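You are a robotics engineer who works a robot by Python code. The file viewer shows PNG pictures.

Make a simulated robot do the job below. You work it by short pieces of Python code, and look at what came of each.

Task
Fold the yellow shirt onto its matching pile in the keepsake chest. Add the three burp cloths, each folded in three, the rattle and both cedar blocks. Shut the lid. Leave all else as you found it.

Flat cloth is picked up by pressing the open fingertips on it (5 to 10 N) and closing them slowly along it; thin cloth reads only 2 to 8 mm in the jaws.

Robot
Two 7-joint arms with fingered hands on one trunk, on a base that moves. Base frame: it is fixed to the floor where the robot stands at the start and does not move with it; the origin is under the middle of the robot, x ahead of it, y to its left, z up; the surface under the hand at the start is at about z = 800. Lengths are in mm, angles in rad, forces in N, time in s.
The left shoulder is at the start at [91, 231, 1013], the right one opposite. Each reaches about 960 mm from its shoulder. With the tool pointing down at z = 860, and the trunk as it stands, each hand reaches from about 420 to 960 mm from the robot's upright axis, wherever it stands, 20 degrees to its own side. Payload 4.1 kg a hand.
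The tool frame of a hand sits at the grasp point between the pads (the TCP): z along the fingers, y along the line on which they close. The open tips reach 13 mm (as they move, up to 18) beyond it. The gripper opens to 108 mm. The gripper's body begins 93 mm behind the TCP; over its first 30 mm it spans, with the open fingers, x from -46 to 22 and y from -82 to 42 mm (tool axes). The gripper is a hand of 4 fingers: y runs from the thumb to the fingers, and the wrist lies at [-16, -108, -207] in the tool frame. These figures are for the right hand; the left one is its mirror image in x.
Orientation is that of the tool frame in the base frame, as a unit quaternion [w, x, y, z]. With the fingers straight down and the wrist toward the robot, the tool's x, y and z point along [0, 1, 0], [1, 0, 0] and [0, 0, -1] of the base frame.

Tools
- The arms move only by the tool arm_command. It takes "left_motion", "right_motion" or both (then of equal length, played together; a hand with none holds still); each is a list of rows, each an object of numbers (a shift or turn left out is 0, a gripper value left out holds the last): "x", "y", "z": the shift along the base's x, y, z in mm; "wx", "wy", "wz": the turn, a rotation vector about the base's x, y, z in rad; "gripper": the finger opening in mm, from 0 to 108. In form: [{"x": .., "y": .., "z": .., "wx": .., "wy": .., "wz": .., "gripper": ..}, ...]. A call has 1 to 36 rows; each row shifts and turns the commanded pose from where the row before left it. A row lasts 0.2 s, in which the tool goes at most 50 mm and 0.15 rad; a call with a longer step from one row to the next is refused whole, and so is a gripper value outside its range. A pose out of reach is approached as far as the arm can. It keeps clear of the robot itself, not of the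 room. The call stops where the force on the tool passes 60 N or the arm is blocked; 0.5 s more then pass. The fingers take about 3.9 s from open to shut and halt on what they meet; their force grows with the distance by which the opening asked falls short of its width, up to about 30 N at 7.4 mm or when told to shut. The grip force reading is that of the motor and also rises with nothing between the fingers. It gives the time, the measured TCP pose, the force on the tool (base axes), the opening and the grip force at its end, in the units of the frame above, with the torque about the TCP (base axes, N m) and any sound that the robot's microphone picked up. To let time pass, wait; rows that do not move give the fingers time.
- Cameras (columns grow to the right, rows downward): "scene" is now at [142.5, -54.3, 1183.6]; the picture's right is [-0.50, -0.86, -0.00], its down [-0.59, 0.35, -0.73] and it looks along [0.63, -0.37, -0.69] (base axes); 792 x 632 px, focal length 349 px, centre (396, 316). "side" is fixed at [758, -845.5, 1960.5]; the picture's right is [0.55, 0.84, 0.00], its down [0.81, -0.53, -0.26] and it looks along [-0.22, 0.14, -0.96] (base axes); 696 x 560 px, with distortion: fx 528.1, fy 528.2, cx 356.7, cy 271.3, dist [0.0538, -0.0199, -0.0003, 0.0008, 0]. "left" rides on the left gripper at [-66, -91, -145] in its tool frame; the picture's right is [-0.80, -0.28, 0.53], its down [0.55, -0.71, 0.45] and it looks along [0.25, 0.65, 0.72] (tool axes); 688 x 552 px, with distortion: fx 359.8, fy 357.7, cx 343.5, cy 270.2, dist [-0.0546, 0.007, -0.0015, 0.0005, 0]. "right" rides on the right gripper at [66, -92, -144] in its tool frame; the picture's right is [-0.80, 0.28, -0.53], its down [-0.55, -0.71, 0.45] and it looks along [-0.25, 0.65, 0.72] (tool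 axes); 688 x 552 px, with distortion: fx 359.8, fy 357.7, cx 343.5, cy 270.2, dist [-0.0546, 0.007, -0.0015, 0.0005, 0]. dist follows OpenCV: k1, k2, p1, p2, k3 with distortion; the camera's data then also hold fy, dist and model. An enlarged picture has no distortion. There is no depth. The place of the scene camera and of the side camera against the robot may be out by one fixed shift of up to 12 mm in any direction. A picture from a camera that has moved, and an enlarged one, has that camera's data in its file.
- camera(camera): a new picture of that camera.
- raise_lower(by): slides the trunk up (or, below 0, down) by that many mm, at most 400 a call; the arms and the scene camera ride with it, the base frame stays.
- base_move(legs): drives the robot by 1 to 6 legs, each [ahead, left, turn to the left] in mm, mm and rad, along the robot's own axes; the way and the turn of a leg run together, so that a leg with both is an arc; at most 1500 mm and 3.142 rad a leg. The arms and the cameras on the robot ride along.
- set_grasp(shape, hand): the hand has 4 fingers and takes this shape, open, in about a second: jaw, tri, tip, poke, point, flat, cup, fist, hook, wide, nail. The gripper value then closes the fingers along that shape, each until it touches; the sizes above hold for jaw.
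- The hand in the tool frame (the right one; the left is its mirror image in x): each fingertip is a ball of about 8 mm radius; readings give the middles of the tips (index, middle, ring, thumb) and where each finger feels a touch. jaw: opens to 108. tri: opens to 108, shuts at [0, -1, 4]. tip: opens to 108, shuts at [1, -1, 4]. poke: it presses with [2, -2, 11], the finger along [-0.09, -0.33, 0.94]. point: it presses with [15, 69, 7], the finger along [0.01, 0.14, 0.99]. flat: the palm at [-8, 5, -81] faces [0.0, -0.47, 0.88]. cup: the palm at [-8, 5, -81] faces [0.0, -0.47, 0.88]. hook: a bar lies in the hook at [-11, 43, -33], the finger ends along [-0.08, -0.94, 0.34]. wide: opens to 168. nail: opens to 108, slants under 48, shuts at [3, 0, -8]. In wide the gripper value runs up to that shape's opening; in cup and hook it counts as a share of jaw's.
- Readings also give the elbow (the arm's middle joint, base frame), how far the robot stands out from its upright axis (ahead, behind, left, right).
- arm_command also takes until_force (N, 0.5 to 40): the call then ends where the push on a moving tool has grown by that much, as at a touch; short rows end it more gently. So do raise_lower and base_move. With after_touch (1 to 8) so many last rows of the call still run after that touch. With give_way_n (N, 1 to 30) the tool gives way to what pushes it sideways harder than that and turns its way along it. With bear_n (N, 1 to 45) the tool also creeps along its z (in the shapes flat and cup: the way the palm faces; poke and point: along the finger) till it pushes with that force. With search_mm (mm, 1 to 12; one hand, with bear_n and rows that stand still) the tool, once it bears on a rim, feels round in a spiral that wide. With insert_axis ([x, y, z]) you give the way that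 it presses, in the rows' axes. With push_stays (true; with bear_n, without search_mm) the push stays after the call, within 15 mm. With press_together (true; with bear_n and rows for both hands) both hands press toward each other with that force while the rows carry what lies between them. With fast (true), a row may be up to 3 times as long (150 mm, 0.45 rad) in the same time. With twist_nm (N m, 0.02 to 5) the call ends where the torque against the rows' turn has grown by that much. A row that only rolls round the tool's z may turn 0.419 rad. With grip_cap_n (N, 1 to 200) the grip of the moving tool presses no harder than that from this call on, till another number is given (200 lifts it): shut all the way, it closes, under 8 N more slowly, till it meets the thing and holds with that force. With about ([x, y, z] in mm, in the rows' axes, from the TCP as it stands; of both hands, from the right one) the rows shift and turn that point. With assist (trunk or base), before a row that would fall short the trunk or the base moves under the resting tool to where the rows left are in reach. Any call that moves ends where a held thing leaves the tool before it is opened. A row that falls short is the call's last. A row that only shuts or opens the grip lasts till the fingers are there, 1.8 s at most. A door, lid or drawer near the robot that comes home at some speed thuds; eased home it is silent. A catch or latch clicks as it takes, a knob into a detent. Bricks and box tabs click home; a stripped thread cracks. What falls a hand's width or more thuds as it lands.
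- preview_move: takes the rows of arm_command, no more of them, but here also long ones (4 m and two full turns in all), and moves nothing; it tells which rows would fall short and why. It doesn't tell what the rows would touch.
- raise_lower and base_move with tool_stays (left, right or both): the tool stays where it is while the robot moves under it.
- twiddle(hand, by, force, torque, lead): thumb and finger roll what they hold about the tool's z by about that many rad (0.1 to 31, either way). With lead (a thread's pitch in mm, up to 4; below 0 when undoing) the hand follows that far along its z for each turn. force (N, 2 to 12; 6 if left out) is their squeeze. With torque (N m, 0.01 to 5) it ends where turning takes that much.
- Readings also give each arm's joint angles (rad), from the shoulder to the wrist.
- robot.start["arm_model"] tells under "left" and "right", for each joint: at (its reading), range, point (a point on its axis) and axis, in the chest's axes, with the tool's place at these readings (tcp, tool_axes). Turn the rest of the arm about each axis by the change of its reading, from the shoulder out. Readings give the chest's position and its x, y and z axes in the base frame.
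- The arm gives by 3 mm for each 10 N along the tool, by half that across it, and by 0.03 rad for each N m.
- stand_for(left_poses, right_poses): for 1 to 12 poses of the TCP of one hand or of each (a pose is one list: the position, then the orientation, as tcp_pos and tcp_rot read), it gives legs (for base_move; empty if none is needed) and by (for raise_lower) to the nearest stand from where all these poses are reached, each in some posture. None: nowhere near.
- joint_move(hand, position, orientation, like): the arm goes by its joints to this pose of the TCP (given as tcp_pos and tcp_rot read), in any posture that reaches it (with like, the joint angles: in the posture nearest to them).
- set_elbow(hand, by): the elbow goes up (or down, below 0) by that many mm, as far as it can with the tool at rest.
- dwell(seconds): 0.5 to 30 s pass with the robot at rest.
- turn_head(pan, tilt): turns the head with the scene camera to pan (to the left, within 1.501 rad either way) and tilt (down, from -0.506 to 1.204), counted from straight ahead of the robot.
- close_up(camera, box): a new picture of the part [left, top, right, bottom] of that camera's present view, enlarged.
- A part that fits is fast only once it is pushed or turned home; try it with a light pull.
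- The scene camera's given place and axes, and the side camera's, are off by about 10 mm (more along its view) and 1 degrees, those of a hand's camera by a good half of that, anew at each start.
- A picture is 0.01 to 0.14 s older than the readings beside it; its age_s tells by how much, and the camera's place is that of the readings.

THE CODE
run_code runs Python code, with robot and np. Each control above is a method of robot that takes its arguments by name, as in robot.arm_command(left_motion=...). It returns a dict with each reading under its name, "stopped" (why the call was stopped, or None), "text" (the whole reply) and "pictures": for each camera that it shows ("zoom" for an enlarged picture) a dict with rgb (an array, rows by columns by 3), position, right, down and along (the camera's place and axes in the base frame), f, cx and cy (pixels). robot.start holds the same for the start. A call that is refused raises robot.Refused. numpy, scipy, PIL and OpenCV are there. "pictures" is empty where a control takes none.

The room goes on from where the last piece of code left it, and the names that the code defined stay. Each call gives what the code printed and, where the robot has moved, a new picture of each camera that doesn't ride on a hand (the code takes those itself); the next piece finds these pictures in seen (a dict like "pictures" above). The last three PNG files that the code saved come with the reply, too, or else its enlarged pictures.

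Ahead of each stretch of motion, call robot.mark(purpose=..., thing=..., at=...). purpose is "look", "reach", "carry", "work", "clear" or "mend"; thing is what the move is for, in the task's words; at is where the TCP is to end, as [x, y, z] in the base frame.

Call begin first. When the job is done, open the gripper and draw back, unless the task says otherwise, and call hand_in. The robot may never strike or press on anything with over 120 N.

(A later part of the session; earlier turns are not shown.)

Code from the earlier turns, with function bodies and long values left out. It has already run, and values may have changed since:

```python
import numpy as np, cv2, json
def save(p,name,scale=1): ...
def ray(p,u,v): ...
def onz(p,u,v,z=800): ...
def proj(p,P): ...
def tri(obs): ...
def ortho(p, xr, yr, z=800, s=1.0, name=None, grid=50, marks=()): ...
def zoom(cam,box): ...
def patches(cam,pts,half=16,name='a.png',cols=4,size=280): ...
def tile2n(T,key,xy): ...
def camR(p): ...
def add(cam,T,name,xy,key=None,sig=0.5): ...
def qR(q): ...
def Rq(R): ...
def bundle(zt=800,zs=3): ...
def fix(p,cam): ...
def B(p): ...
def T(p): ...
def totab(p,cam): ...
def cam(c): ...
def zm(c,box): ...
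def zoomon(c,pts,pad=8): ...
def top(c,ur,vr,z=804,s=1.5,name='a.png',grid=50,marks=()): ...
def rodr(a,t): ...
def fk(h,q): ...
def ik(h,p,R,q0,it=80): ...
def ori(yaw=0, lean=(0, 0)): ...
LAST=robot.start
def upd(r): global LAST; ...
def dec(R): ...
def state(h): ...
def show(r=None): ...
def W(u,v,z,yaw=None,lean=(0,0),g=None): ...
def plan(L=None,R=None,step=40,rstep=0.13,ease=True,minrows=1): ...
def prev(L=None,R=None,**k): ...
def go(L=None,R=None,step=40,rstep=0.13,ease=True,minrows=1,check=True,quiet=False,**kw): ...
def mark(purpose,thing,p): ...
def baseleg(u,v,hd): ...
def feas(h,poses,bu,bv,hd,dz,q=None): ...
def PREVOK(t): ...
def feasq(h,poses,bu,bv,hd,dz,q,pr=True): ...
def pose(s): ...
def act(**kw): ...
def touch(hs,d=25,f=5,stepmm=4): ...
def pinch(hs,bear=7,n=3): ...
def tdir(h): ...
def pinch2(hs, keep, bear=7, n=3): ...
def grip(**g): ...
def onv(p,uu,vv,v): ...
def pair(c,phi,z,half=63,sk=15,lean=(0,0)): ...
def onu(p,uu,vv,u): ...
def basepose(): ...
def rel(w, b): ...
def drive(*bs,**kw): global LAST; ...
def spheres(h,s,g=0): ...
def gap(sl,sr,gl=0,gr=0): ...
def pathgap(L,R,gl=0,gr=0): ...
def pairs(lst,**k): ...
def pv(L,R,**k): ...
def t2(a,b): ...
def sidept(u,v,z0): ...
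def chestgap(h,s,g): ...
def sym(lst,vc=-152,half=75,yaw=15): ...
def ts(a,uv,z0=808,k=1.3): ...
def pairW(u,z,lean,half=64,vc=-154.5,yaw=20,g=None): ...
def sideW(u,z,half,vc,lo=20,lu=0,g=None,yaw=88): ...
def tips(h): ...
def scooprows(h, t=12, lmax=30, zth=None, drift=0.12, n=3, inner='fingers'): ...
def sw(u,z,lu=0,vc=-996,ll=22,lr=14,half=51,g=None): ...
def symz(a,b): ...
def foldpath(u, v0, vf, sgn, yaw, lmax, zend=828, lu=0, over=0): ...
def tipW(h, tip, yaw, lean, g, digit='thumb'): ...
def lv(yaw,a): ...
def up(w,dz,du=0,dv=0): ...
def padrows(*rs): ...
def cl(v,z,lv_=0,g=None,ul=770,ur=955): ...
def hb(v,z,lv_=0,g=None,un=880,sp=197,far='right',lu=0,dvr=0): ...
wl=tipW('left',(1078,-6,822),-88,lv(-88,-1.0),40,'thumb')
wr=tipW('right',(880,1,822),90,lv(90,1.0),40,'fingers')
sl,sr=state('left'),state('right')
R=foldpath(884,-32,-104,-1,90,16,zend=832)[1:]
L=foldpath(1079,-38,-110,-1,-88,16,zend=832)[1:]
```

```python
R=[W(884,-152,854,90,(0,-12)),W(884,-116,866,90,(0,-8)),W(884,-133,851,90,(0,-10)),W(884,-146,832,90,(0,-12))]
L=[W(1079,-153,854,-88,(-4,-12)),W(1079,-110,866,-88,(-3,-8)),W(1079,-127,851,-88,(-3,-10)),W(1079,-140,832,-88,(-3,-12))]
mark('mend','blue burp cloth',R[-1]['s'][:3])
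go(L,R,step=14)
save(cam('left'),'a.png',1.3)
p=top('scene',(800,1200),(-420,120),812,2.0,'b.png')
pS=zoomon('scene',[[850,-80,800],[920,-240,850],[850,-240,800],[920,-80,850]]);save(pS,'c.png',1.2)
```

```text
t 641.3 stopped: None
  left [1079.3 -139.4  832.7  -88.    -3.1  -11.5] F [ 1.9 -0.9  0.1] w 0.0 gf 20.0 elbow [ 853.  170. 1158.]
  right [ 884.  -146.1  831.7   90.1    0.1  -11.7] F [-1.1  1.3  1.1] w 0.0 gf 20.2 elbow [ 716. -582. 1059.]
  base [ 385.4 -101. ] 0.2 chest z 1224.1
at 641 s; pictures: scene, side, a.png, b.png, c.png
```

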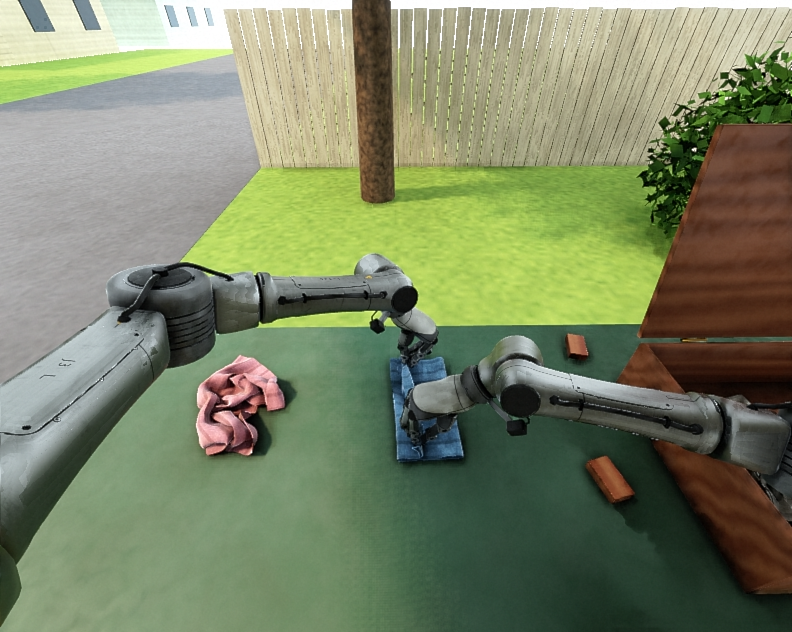

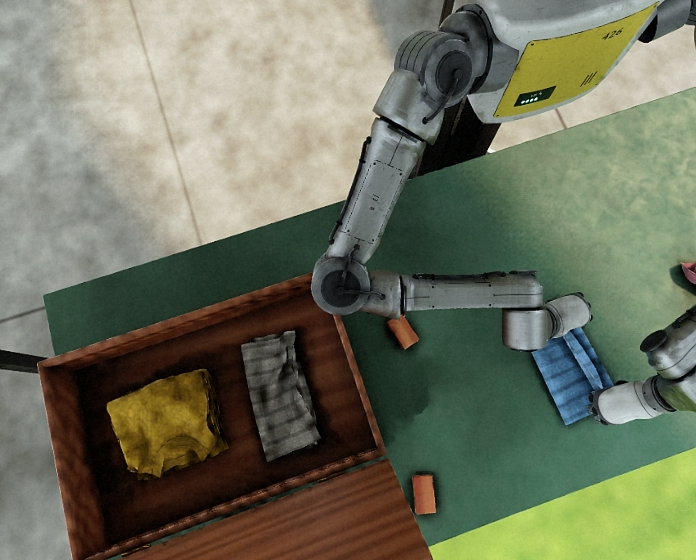

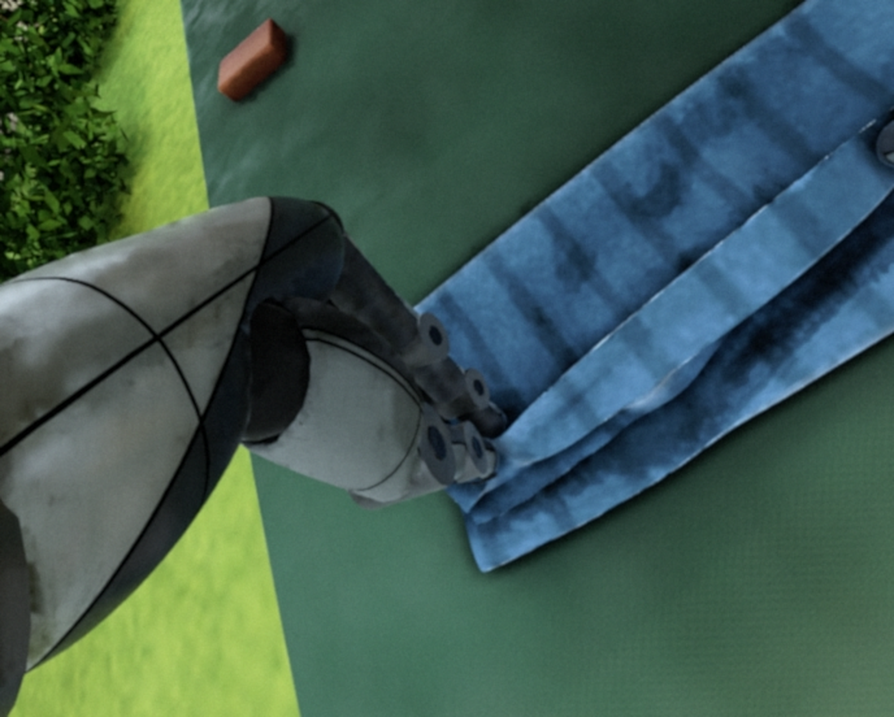

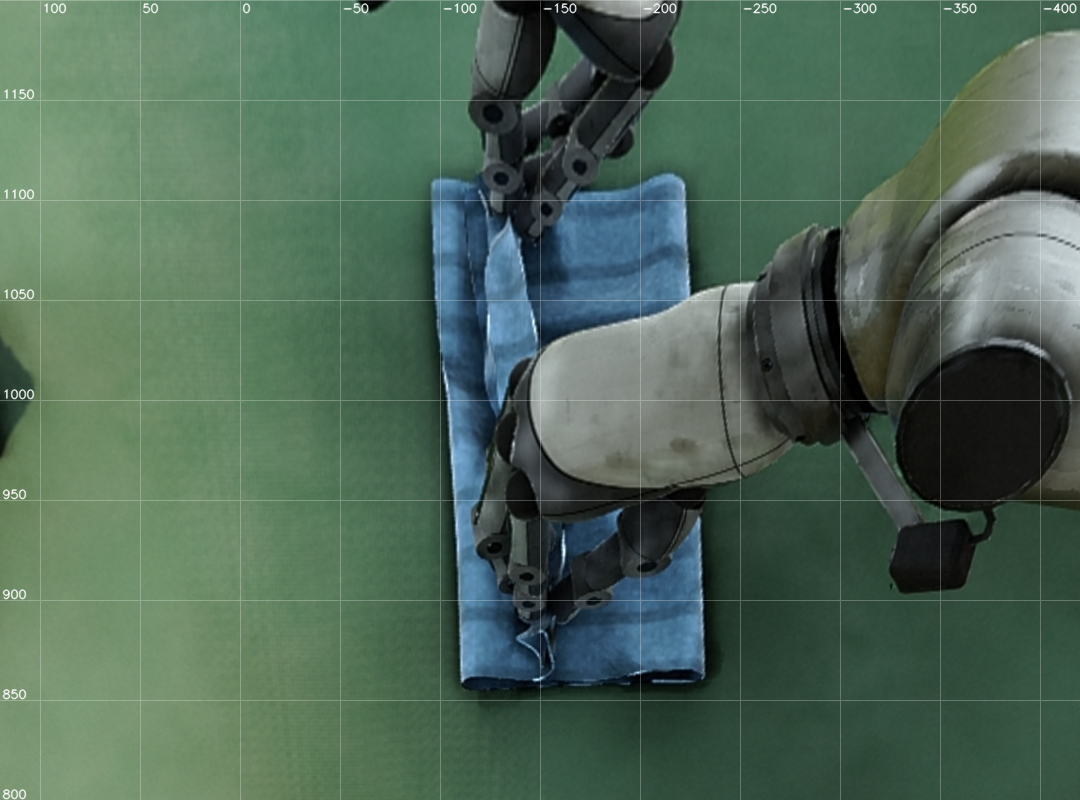

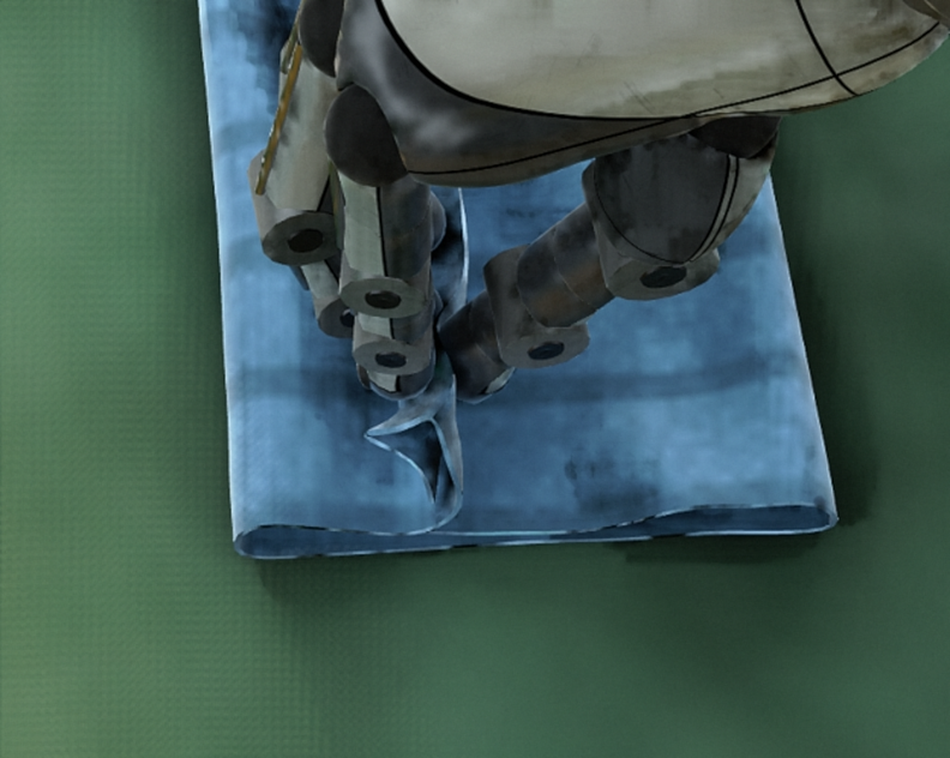

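```python
mark('work','blue burp cloth',[890,-262,865])
wl=tipW('left',(1082,-106,821),-88,(0,2),44,'thumb');wr=tipW('right',(880,-118,821),90,(0,2),40,'fingers')
print(wl['s'].round(),wr['s'].round())
go([wl],[wr],minrows=8,quiet=True)
L=[tipW('left',(1082,v,z),-88,(0,8),44,'thumb') for v,z in ((-135,819),(-180,819),(-215,822))]+[W(1080,-250,866,-88,(0,4))]
R=[tipW('right',(880,v,z),90,(0,8),40,'fingers') for v,z in ((-145,819.5),(-188,819.5),(-223,822))]+[W(884,-256,866,90,(0,4))]
print(pv(L,R,step=14),pathgap(L,R,44,44))
go(L,R,step=14)
save(cam('left'),'a.png',1.3)
p=top('scene',(800,1200),(-420,120),812,2.0,'b.png')
p=top('side',(800,1200),(-420,120),812,2.0,'c.png')
```

```text
[1083. -136.  826.  -88.    0.    2.] [ 880. -146.  825.   90.    0.    2.]
(12, 'every row is in reach') [(101, 20, 11), (100, 20, 11), (100, 20, 11), (95, 20, 11)]
t 646.5 stopped: None
  left [1079.7 -250.9  866.4  -88.1    0.2    4. ] F [-0.4 -0.5  0.6] w 42.1 gf 0.1 elbow [ 851.  111. 1145.]
  right [ 884.9 -256.1  866.7   90.    -0.3    4.1] F [-1.7  0.8 -1.2] w 40.6 gf 0.1 elbow [ 705. -630. 1133.]
  base [ 385.3 -101. ] 0.2 chest z 1224.8
at 646 s; pictures: scene, side, a.png, b.png, c.png
```

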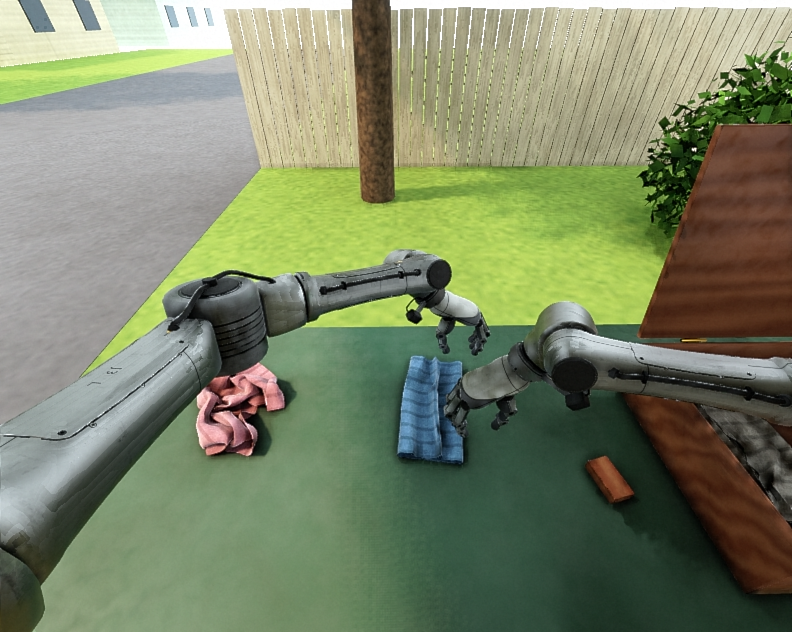

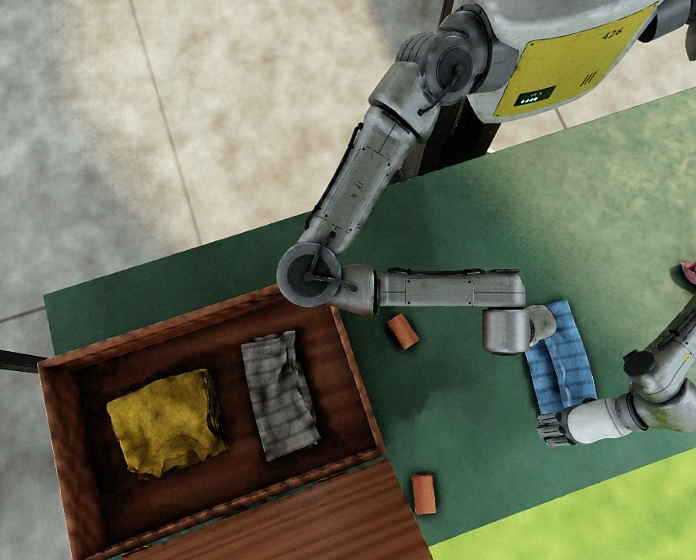

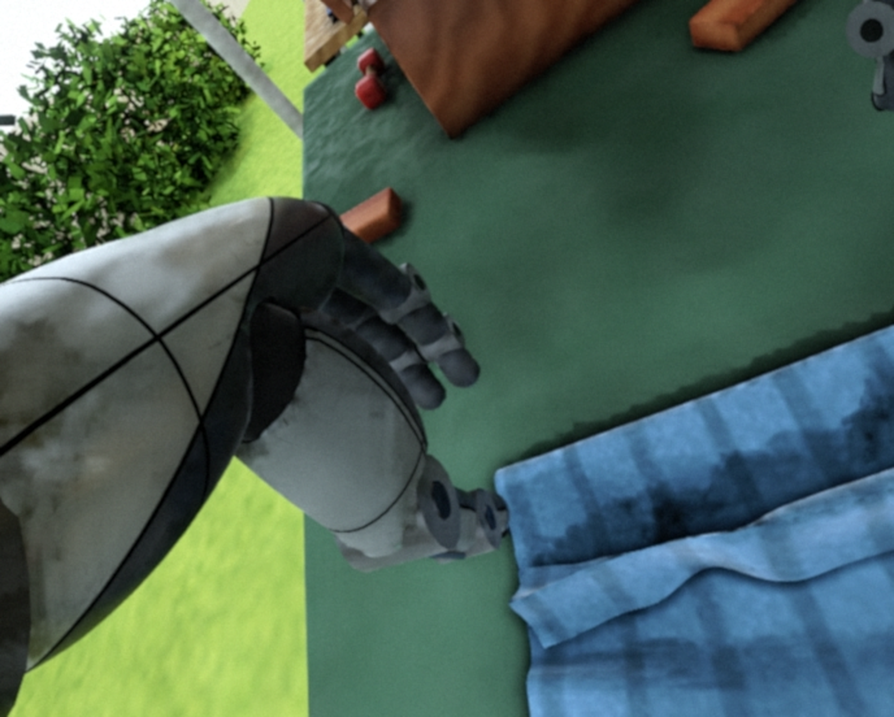

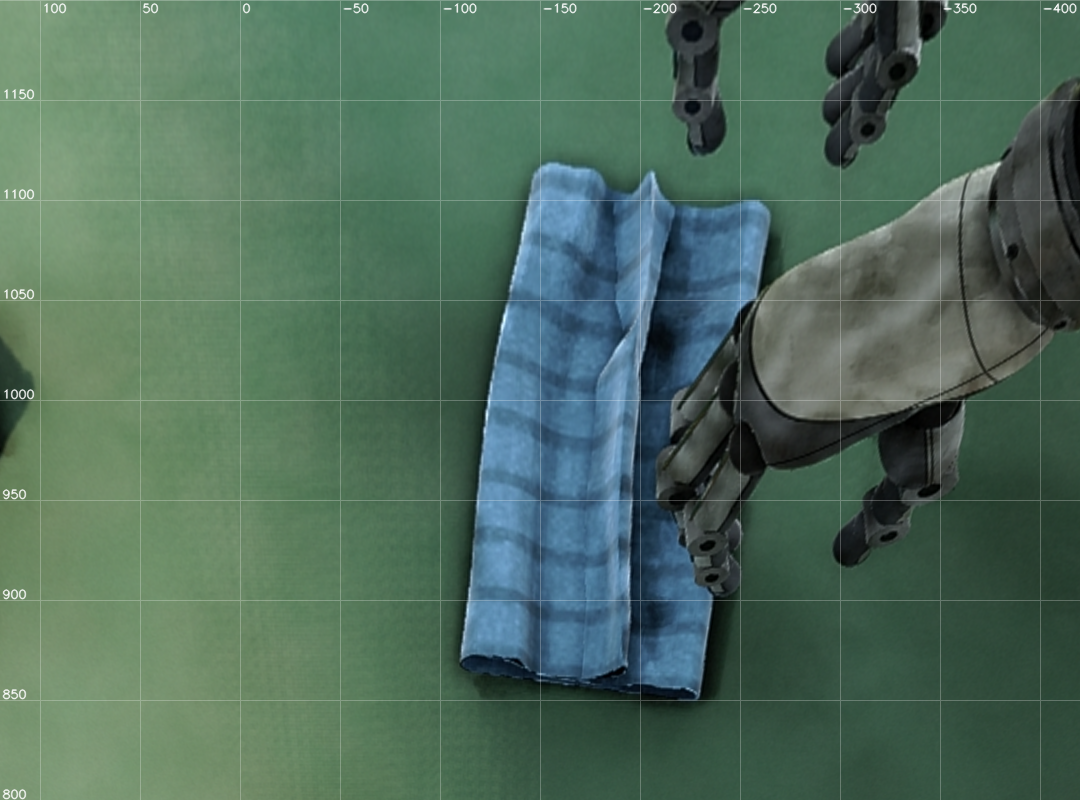

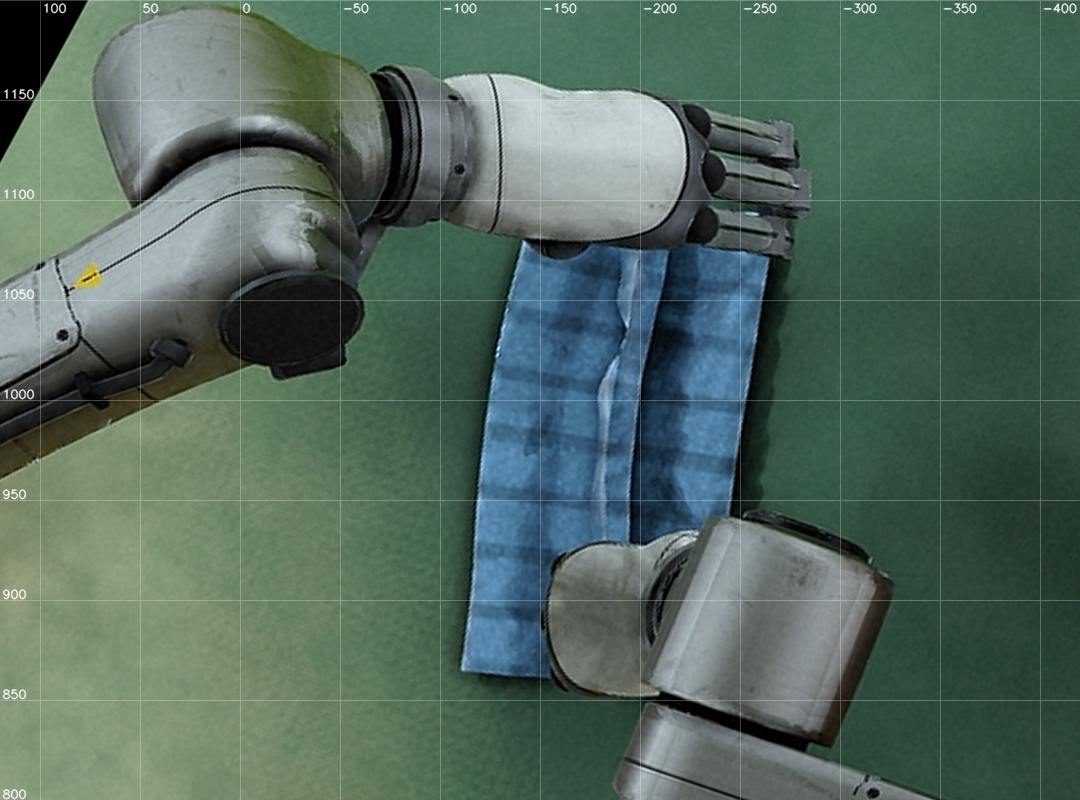

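```python
pS=zoomon('scene',[[850,-90,800],[1120,-280,850],[850,-280,800],[1120,-90,850]]);save(pS,'a.png',1.3)
pS2=zoomon('scene',[[850,-100,800],[900,-240,830],[850,-240,800],[900,-100,830]]);save(pS2,'b.png',1.2)
RAT2=cam('left');RAT2b=zm('left',[225,10,375,130]);save(RAT2b,'c.png',1.2)
```

```text
at 646 s; pictures: a.png, b.png, c.png
```

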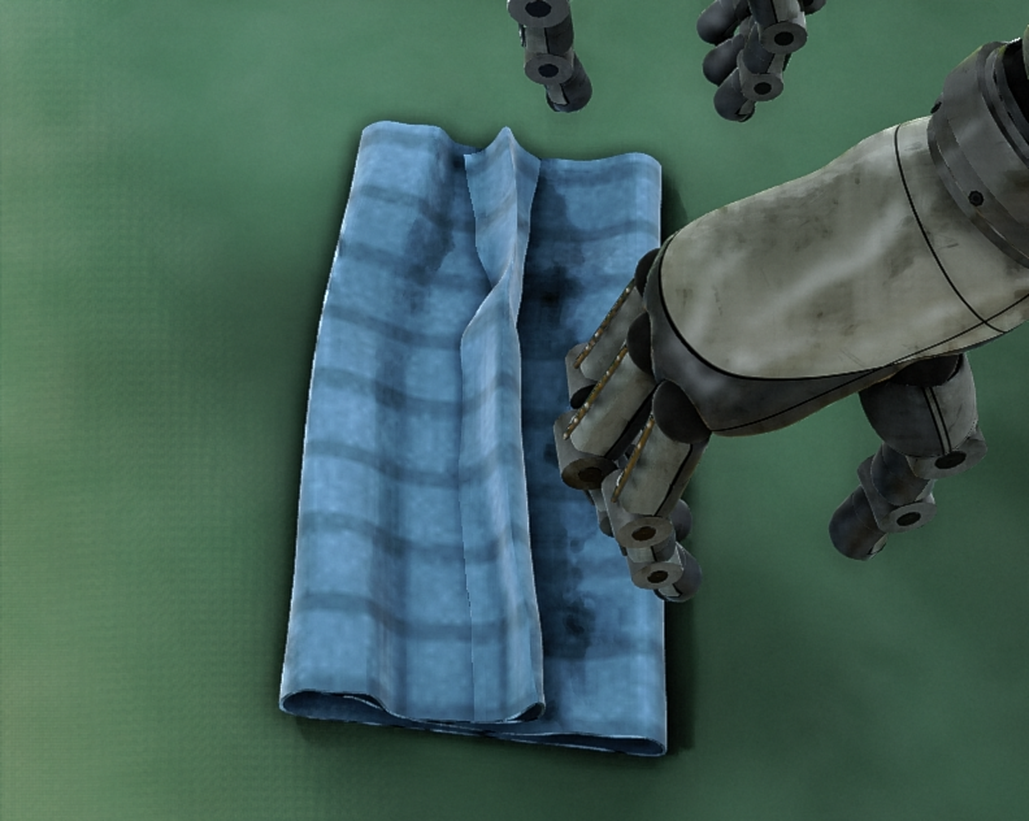

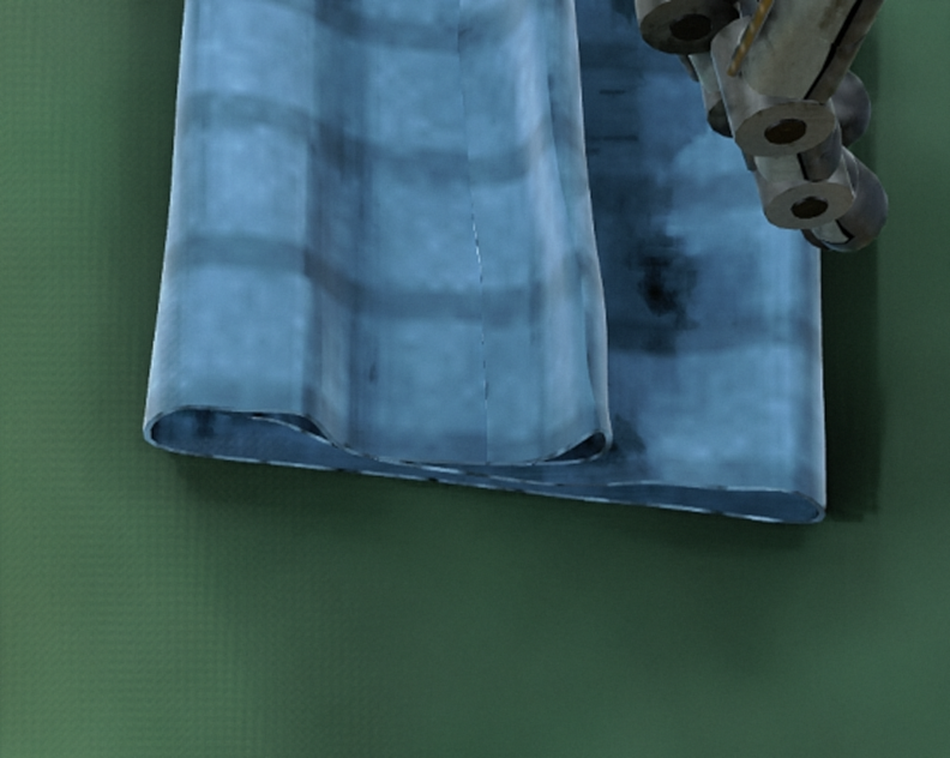

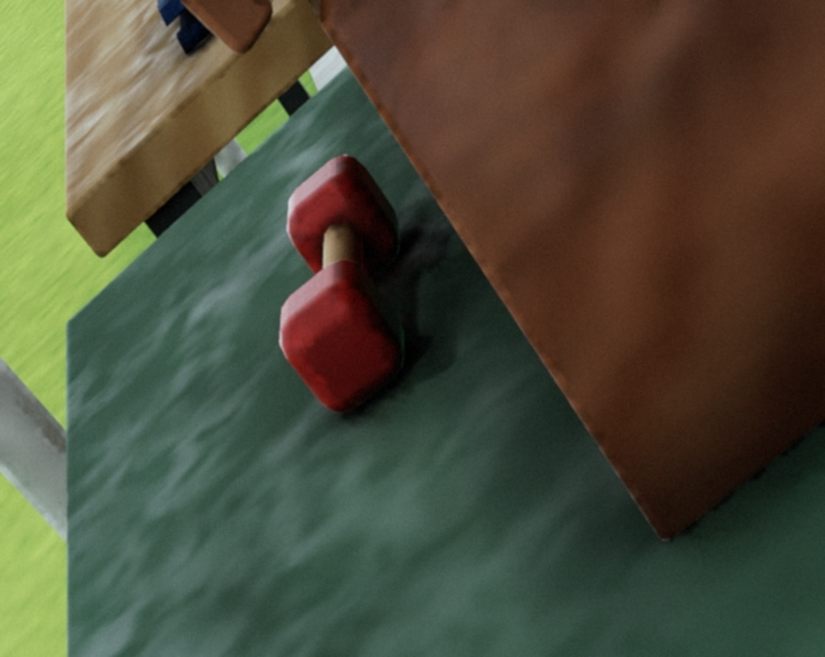

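```python
wl=tipW('left',(1075,-130,826),-99,lv(-99,-2.0),34,'thumb');wr=tipW('right',(895,-102,826),86,lv(86,1.2),40,'fingers')
L=[up(wl,36,0,-35),up(wl,22),wl];R=[up(wr,36,0,-45),up(wr,22),wr]
print(wl['s'].round(1),wr['s'].round(1),pv(L,R),pathgap(L,R,44,44))
mark('reach','blue burp cloth',wr['s'][:3])
go(L,R,step=26)
r=touch(['left','right'],d=24)
print(tips('left'),tips('right'))
save(cam('left'),'a.png',1.3);save(cam('right'),'b.png',1.3)
p=top('scene',(800,1200),(-420,120),812,2.0,'c.png')
```

```text
[1071.1 -154.6  830.4  -99.     0.3    2. ] [ 893.1 -129.9  830.1   86.     0.1    1.2] (5, 'every row is in reach') [(91, 20, 11), (86, 20, 11), (86, 20, 11)]
t 648.4 stopped: None
  left [1071.1 -153.4  830.4  -98.8    0.2    2.1] F [ 0.7 -1.  -0.2] w 35.7 gf 0.1 elbow [ 844.  171. 1125.]
  right [ 892.4 -129.2  829.1   86.2    0.     1.2] F [-1.3 -0.3  0.9] w 40.5 gf 0.1 elbow [ 753. -545. 1064.]
  base [ 385.5 -101.1] 0.2 chest z 1224.5
t 650.1 stopped: stopped in row 6 (right hand): the force on the tool changed by as much as was asked; the commanded pose now lies on the row's line, as far along as the tool got
  left [1071.6 -154.   814.9  -98.8    0.1    2.1] F [ 1.6 -1.2  1.1] w 33.1 gf 0.0 elbow [ 841.  164. 1115.]
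  right [ 892.9 -129.5  814.1   86.2   -0.1    1.4] F [-1.5  1.   3. ] w 39.0 gf 0.0 elbow [ 750. -541. 1056.]
  base [ 385.5 -101.1] 0.2 chest z 1224.4
  ! left_touch: [-, -, -, [-2.0, -29.7, 12.9]]
[[1059.1 -178.1  811.6]
 [1076.9 -180.8  812.6]
 [1094.4 -183.2  815.4]
 [1077.4 -128.9  810.9]] [[ 885.8 -101.5  809.5]
 [ 904.3 -102.7  809.1]
 [ 922.7 -103.8  813.5]
 [ 892.1 -157.6  811.2]]
at 650 s; pictures: scene, side, a.png, b.png, c.png
```

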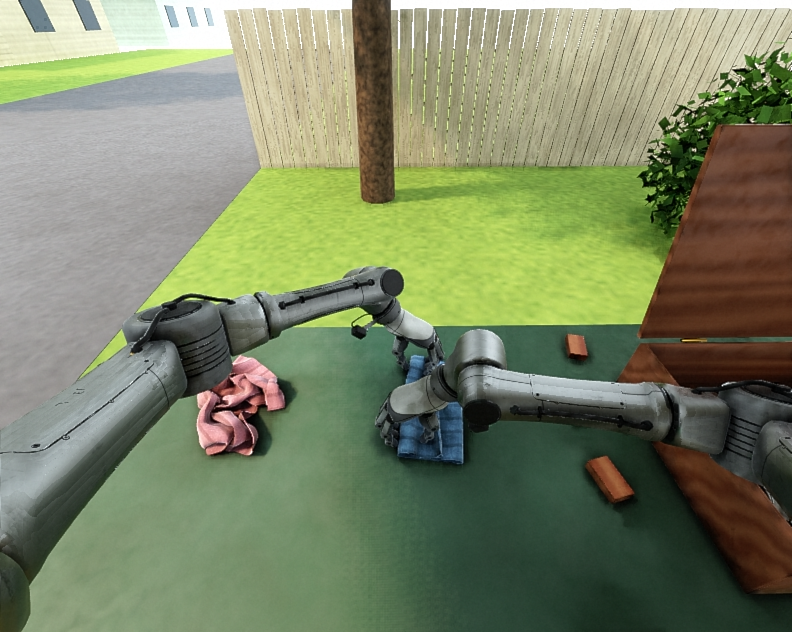

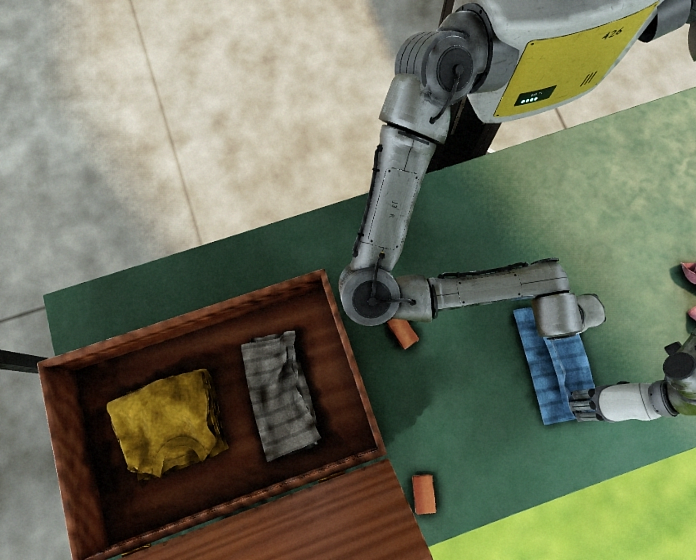

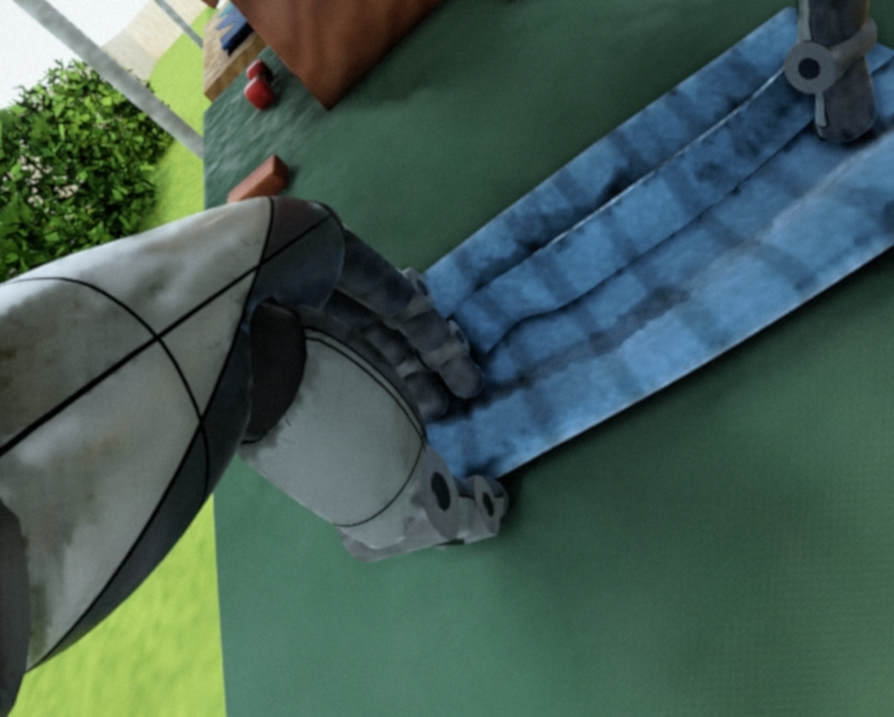

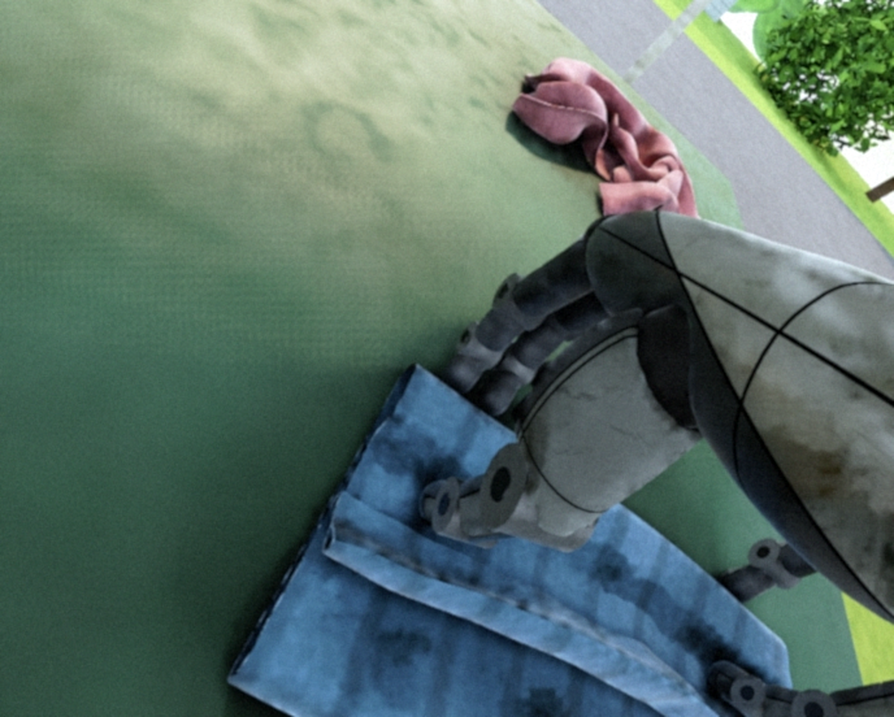

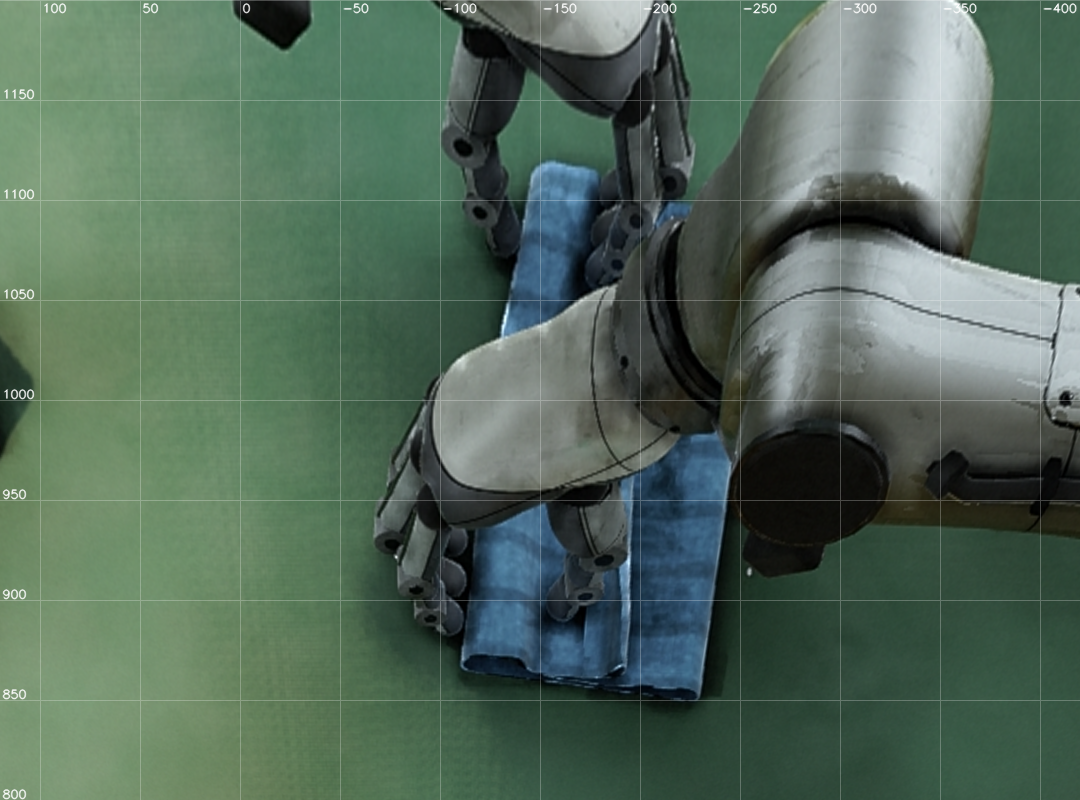

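```python
mark('carry','blue burp cloth',[890,-190,945])
r=pinch2(['left','right'],{'left':0.75,'right':-0.75},bear=9)
sl,sr=state('left'),state('right');print(sl.round(1),sr.round(1),np.linalg.norm(sl[:2]-sr[:2]))
L=[W(1068,sl[1]-8,850,-98,(0,0)),W(1068,-200,900,-94,(0,0)),W(1068,-215,945,-90,(0,0))]
R=[W(892,sr[1]-8,850,86,(0,0)),W(891,-184,900,88,(0,0)),W(890,-215,945,90,(0,0))]
go(L,R,step=16)
save(cam('left'),'a.png',1.3);save(cam('right'),'b.png',1.3)
pS=zoomon('scene',[[850,-150,820],[1120,-280,960],[850,-280,820],[1120,-150,960]]);save(pS,'c.png',1.3)
print(LAST['left_fingertips'],LAST['right_fingertips'])
```

```text
t 653.0 stopped: None
  left [1069.  -166.6  815.3  -98.8    0.     2.1] F [-1.8  0.7  8.4] w 0.0 gf 19.6 elbow [ 842.  154. 1114.]
  right [ 891.5 -143.4  813.7   86.2   -0.3    1.5] F [-0.9  0.7  7.1] w 0.0 gf 20.0 elbow [ 744. -552. 1060.]
  base [ 385.4 -101.1] 0.2 chest z 1224.4
left [[-7.7, 7.1, 3.5], [10.2, 4.3, 4.2], [27.5, 1.9, 0.3], [-1.4, -9.0, 3.4]] None
right [[10.4, 0.7, 4.2], [-10.5, 2.3, 5.7], [-28.0, 0.4, 0.6], [-0.3, -17.4, 3.4]] None
[1069.  -166.6  815.3  -98.8    0.     2.1] [ 891.5 -143.4  813.7   86.2   -0.3    1.5] 179.0136586967599
t 655.9 stopped: None
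  left [1067.9 -215.   940.6  -90.     0.4   -0.1] F [-0.8 -1.3  0.4] w 0.0 gf 19.9 elbow [ 860.  155. 1190.]
  right [ 889.9 -215.9  941.5   89.8    0.4   -0.3] F [ 1.3  1.1 -0.7] w 0.0 gf 20.0 elbow [ 727. -620. 1159.]
  base [ 385.4 -101. ] 0.2 chest z 1224.6
[[-9.0, 9.1, 2.7], [9.9, 4.0, 6.1], [27.5, 1.9, 0.3], [-0.7, -7.6, 4.1]] [[11.2, -0.7, 4.3], [-7.6, 2.0, 4.9], [-28.0, 0.4, 0.6], [0.4, -14.8, 3.1]]
at 657 s; pictures: scene, side, a.png, b.png, c.png
```

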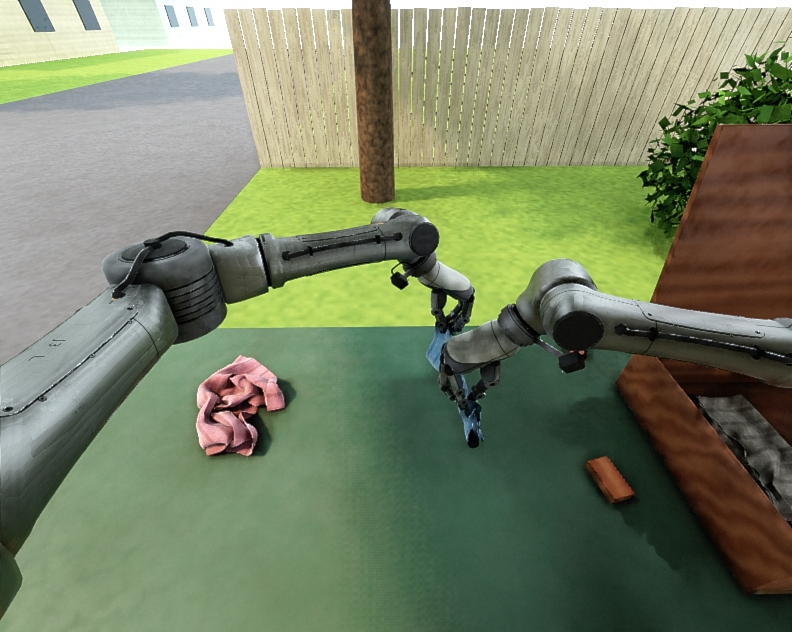

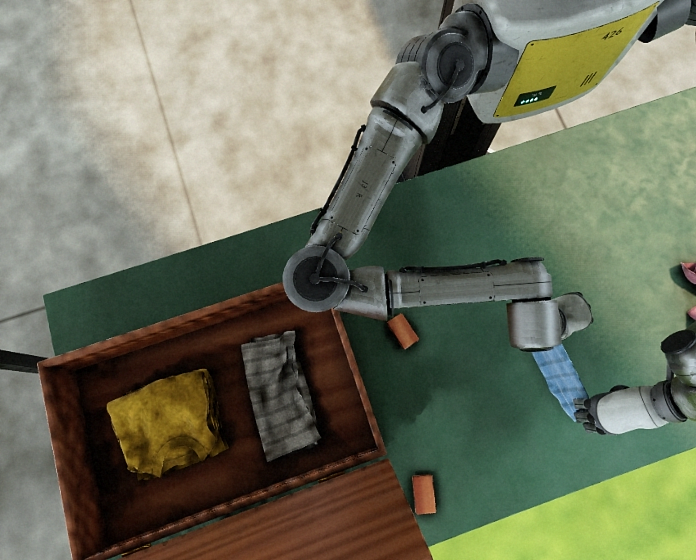

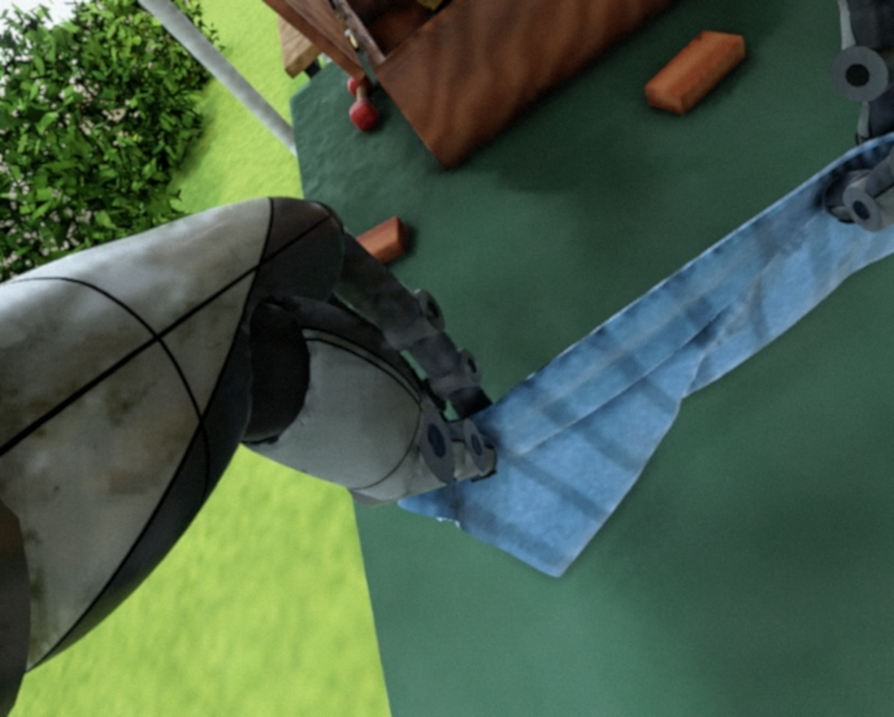

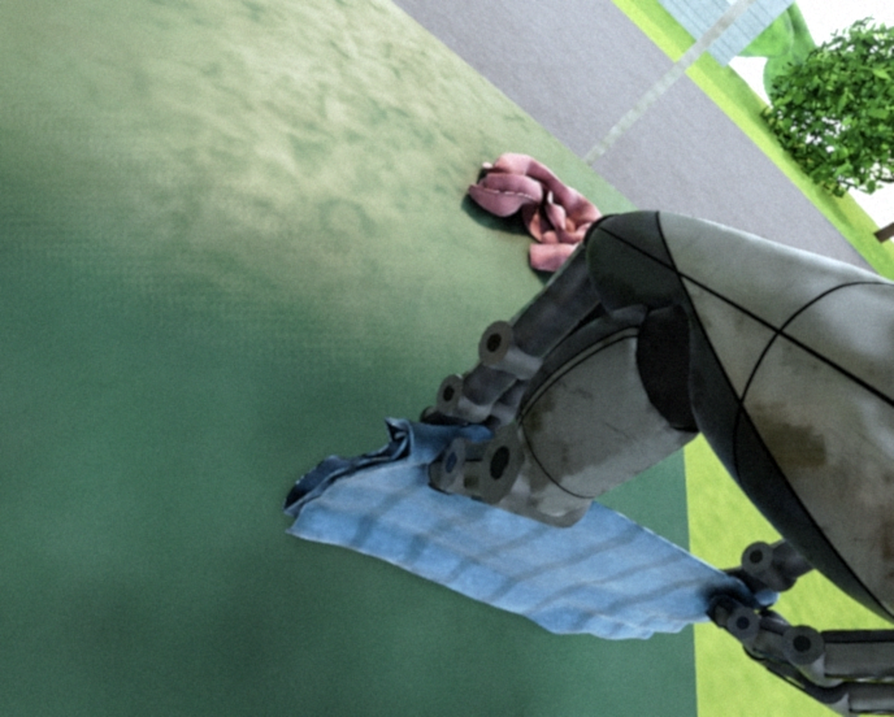

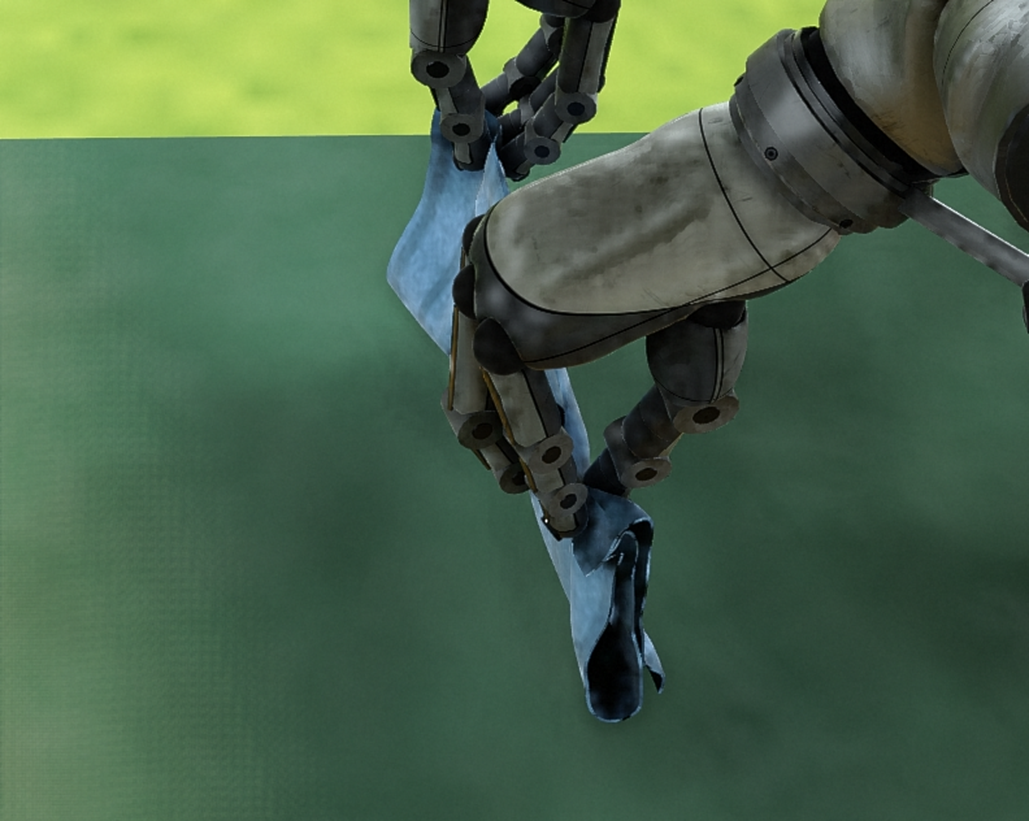

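```python
mark('carry','blue burp cloth',[768,-843,1055])
go([W(1088,-150,1055,-90,(0,0))],[W(910,-150,1055,90,(0,0))],step=26)
r=drive((285,-450,0),(243,-800,0))
print(state('left').round(1),state('right').round(1))
p=top('side',(640,1060),(-1200,-590),825,1.8,'a.png')
save(cam('left'),'b.png',1.3);save(cam('right'),'c.png',1.3)
```

```text
t 658.5 stopped: None
  left [1088.2 -149.4 1055.2  -89.9   -0.2    0.1] F [-2.5 -0.7 -0.2] w 0.0 gf 20.5 elbow [ 857.  205. 1251.]
  right [ 910.4 -149.1 1055.5   89.8    0.5   -0.2] F [-0.1 -1.8 -2.4] w 0.0 gf 20.6 elbow [ 784. -568. 1210.]
  base [ 385.3 -101. ] 0.2 chest z 1225.4
t 663.4 stopped: None
  left [ 944.8 -851.2 1055.6  -90.1   -0.2   -0. ] F [-2.3 -0.2  1. ] w 0.0 gf 19.9 elbow [ 714. -497. 1252.]
  right [ 766.7 -850.3 1055.3   90.2    0.1   -0.1] F [ 0.1  1.5 -0.6] w 0.0 gf 20.1 elbow [  640. -1268.  1210.]
  base [ 243.8 -800.8] -0.2 chest z 1225.5
[ 944.8 -851.2 1055.6  -90.1   -0.2   -0. ] [ 766.7 -850.3 1055.3   90.2    0.1   -0.1]
at 664 s; pictures: scene, side, a.png, b.png, c.png
```

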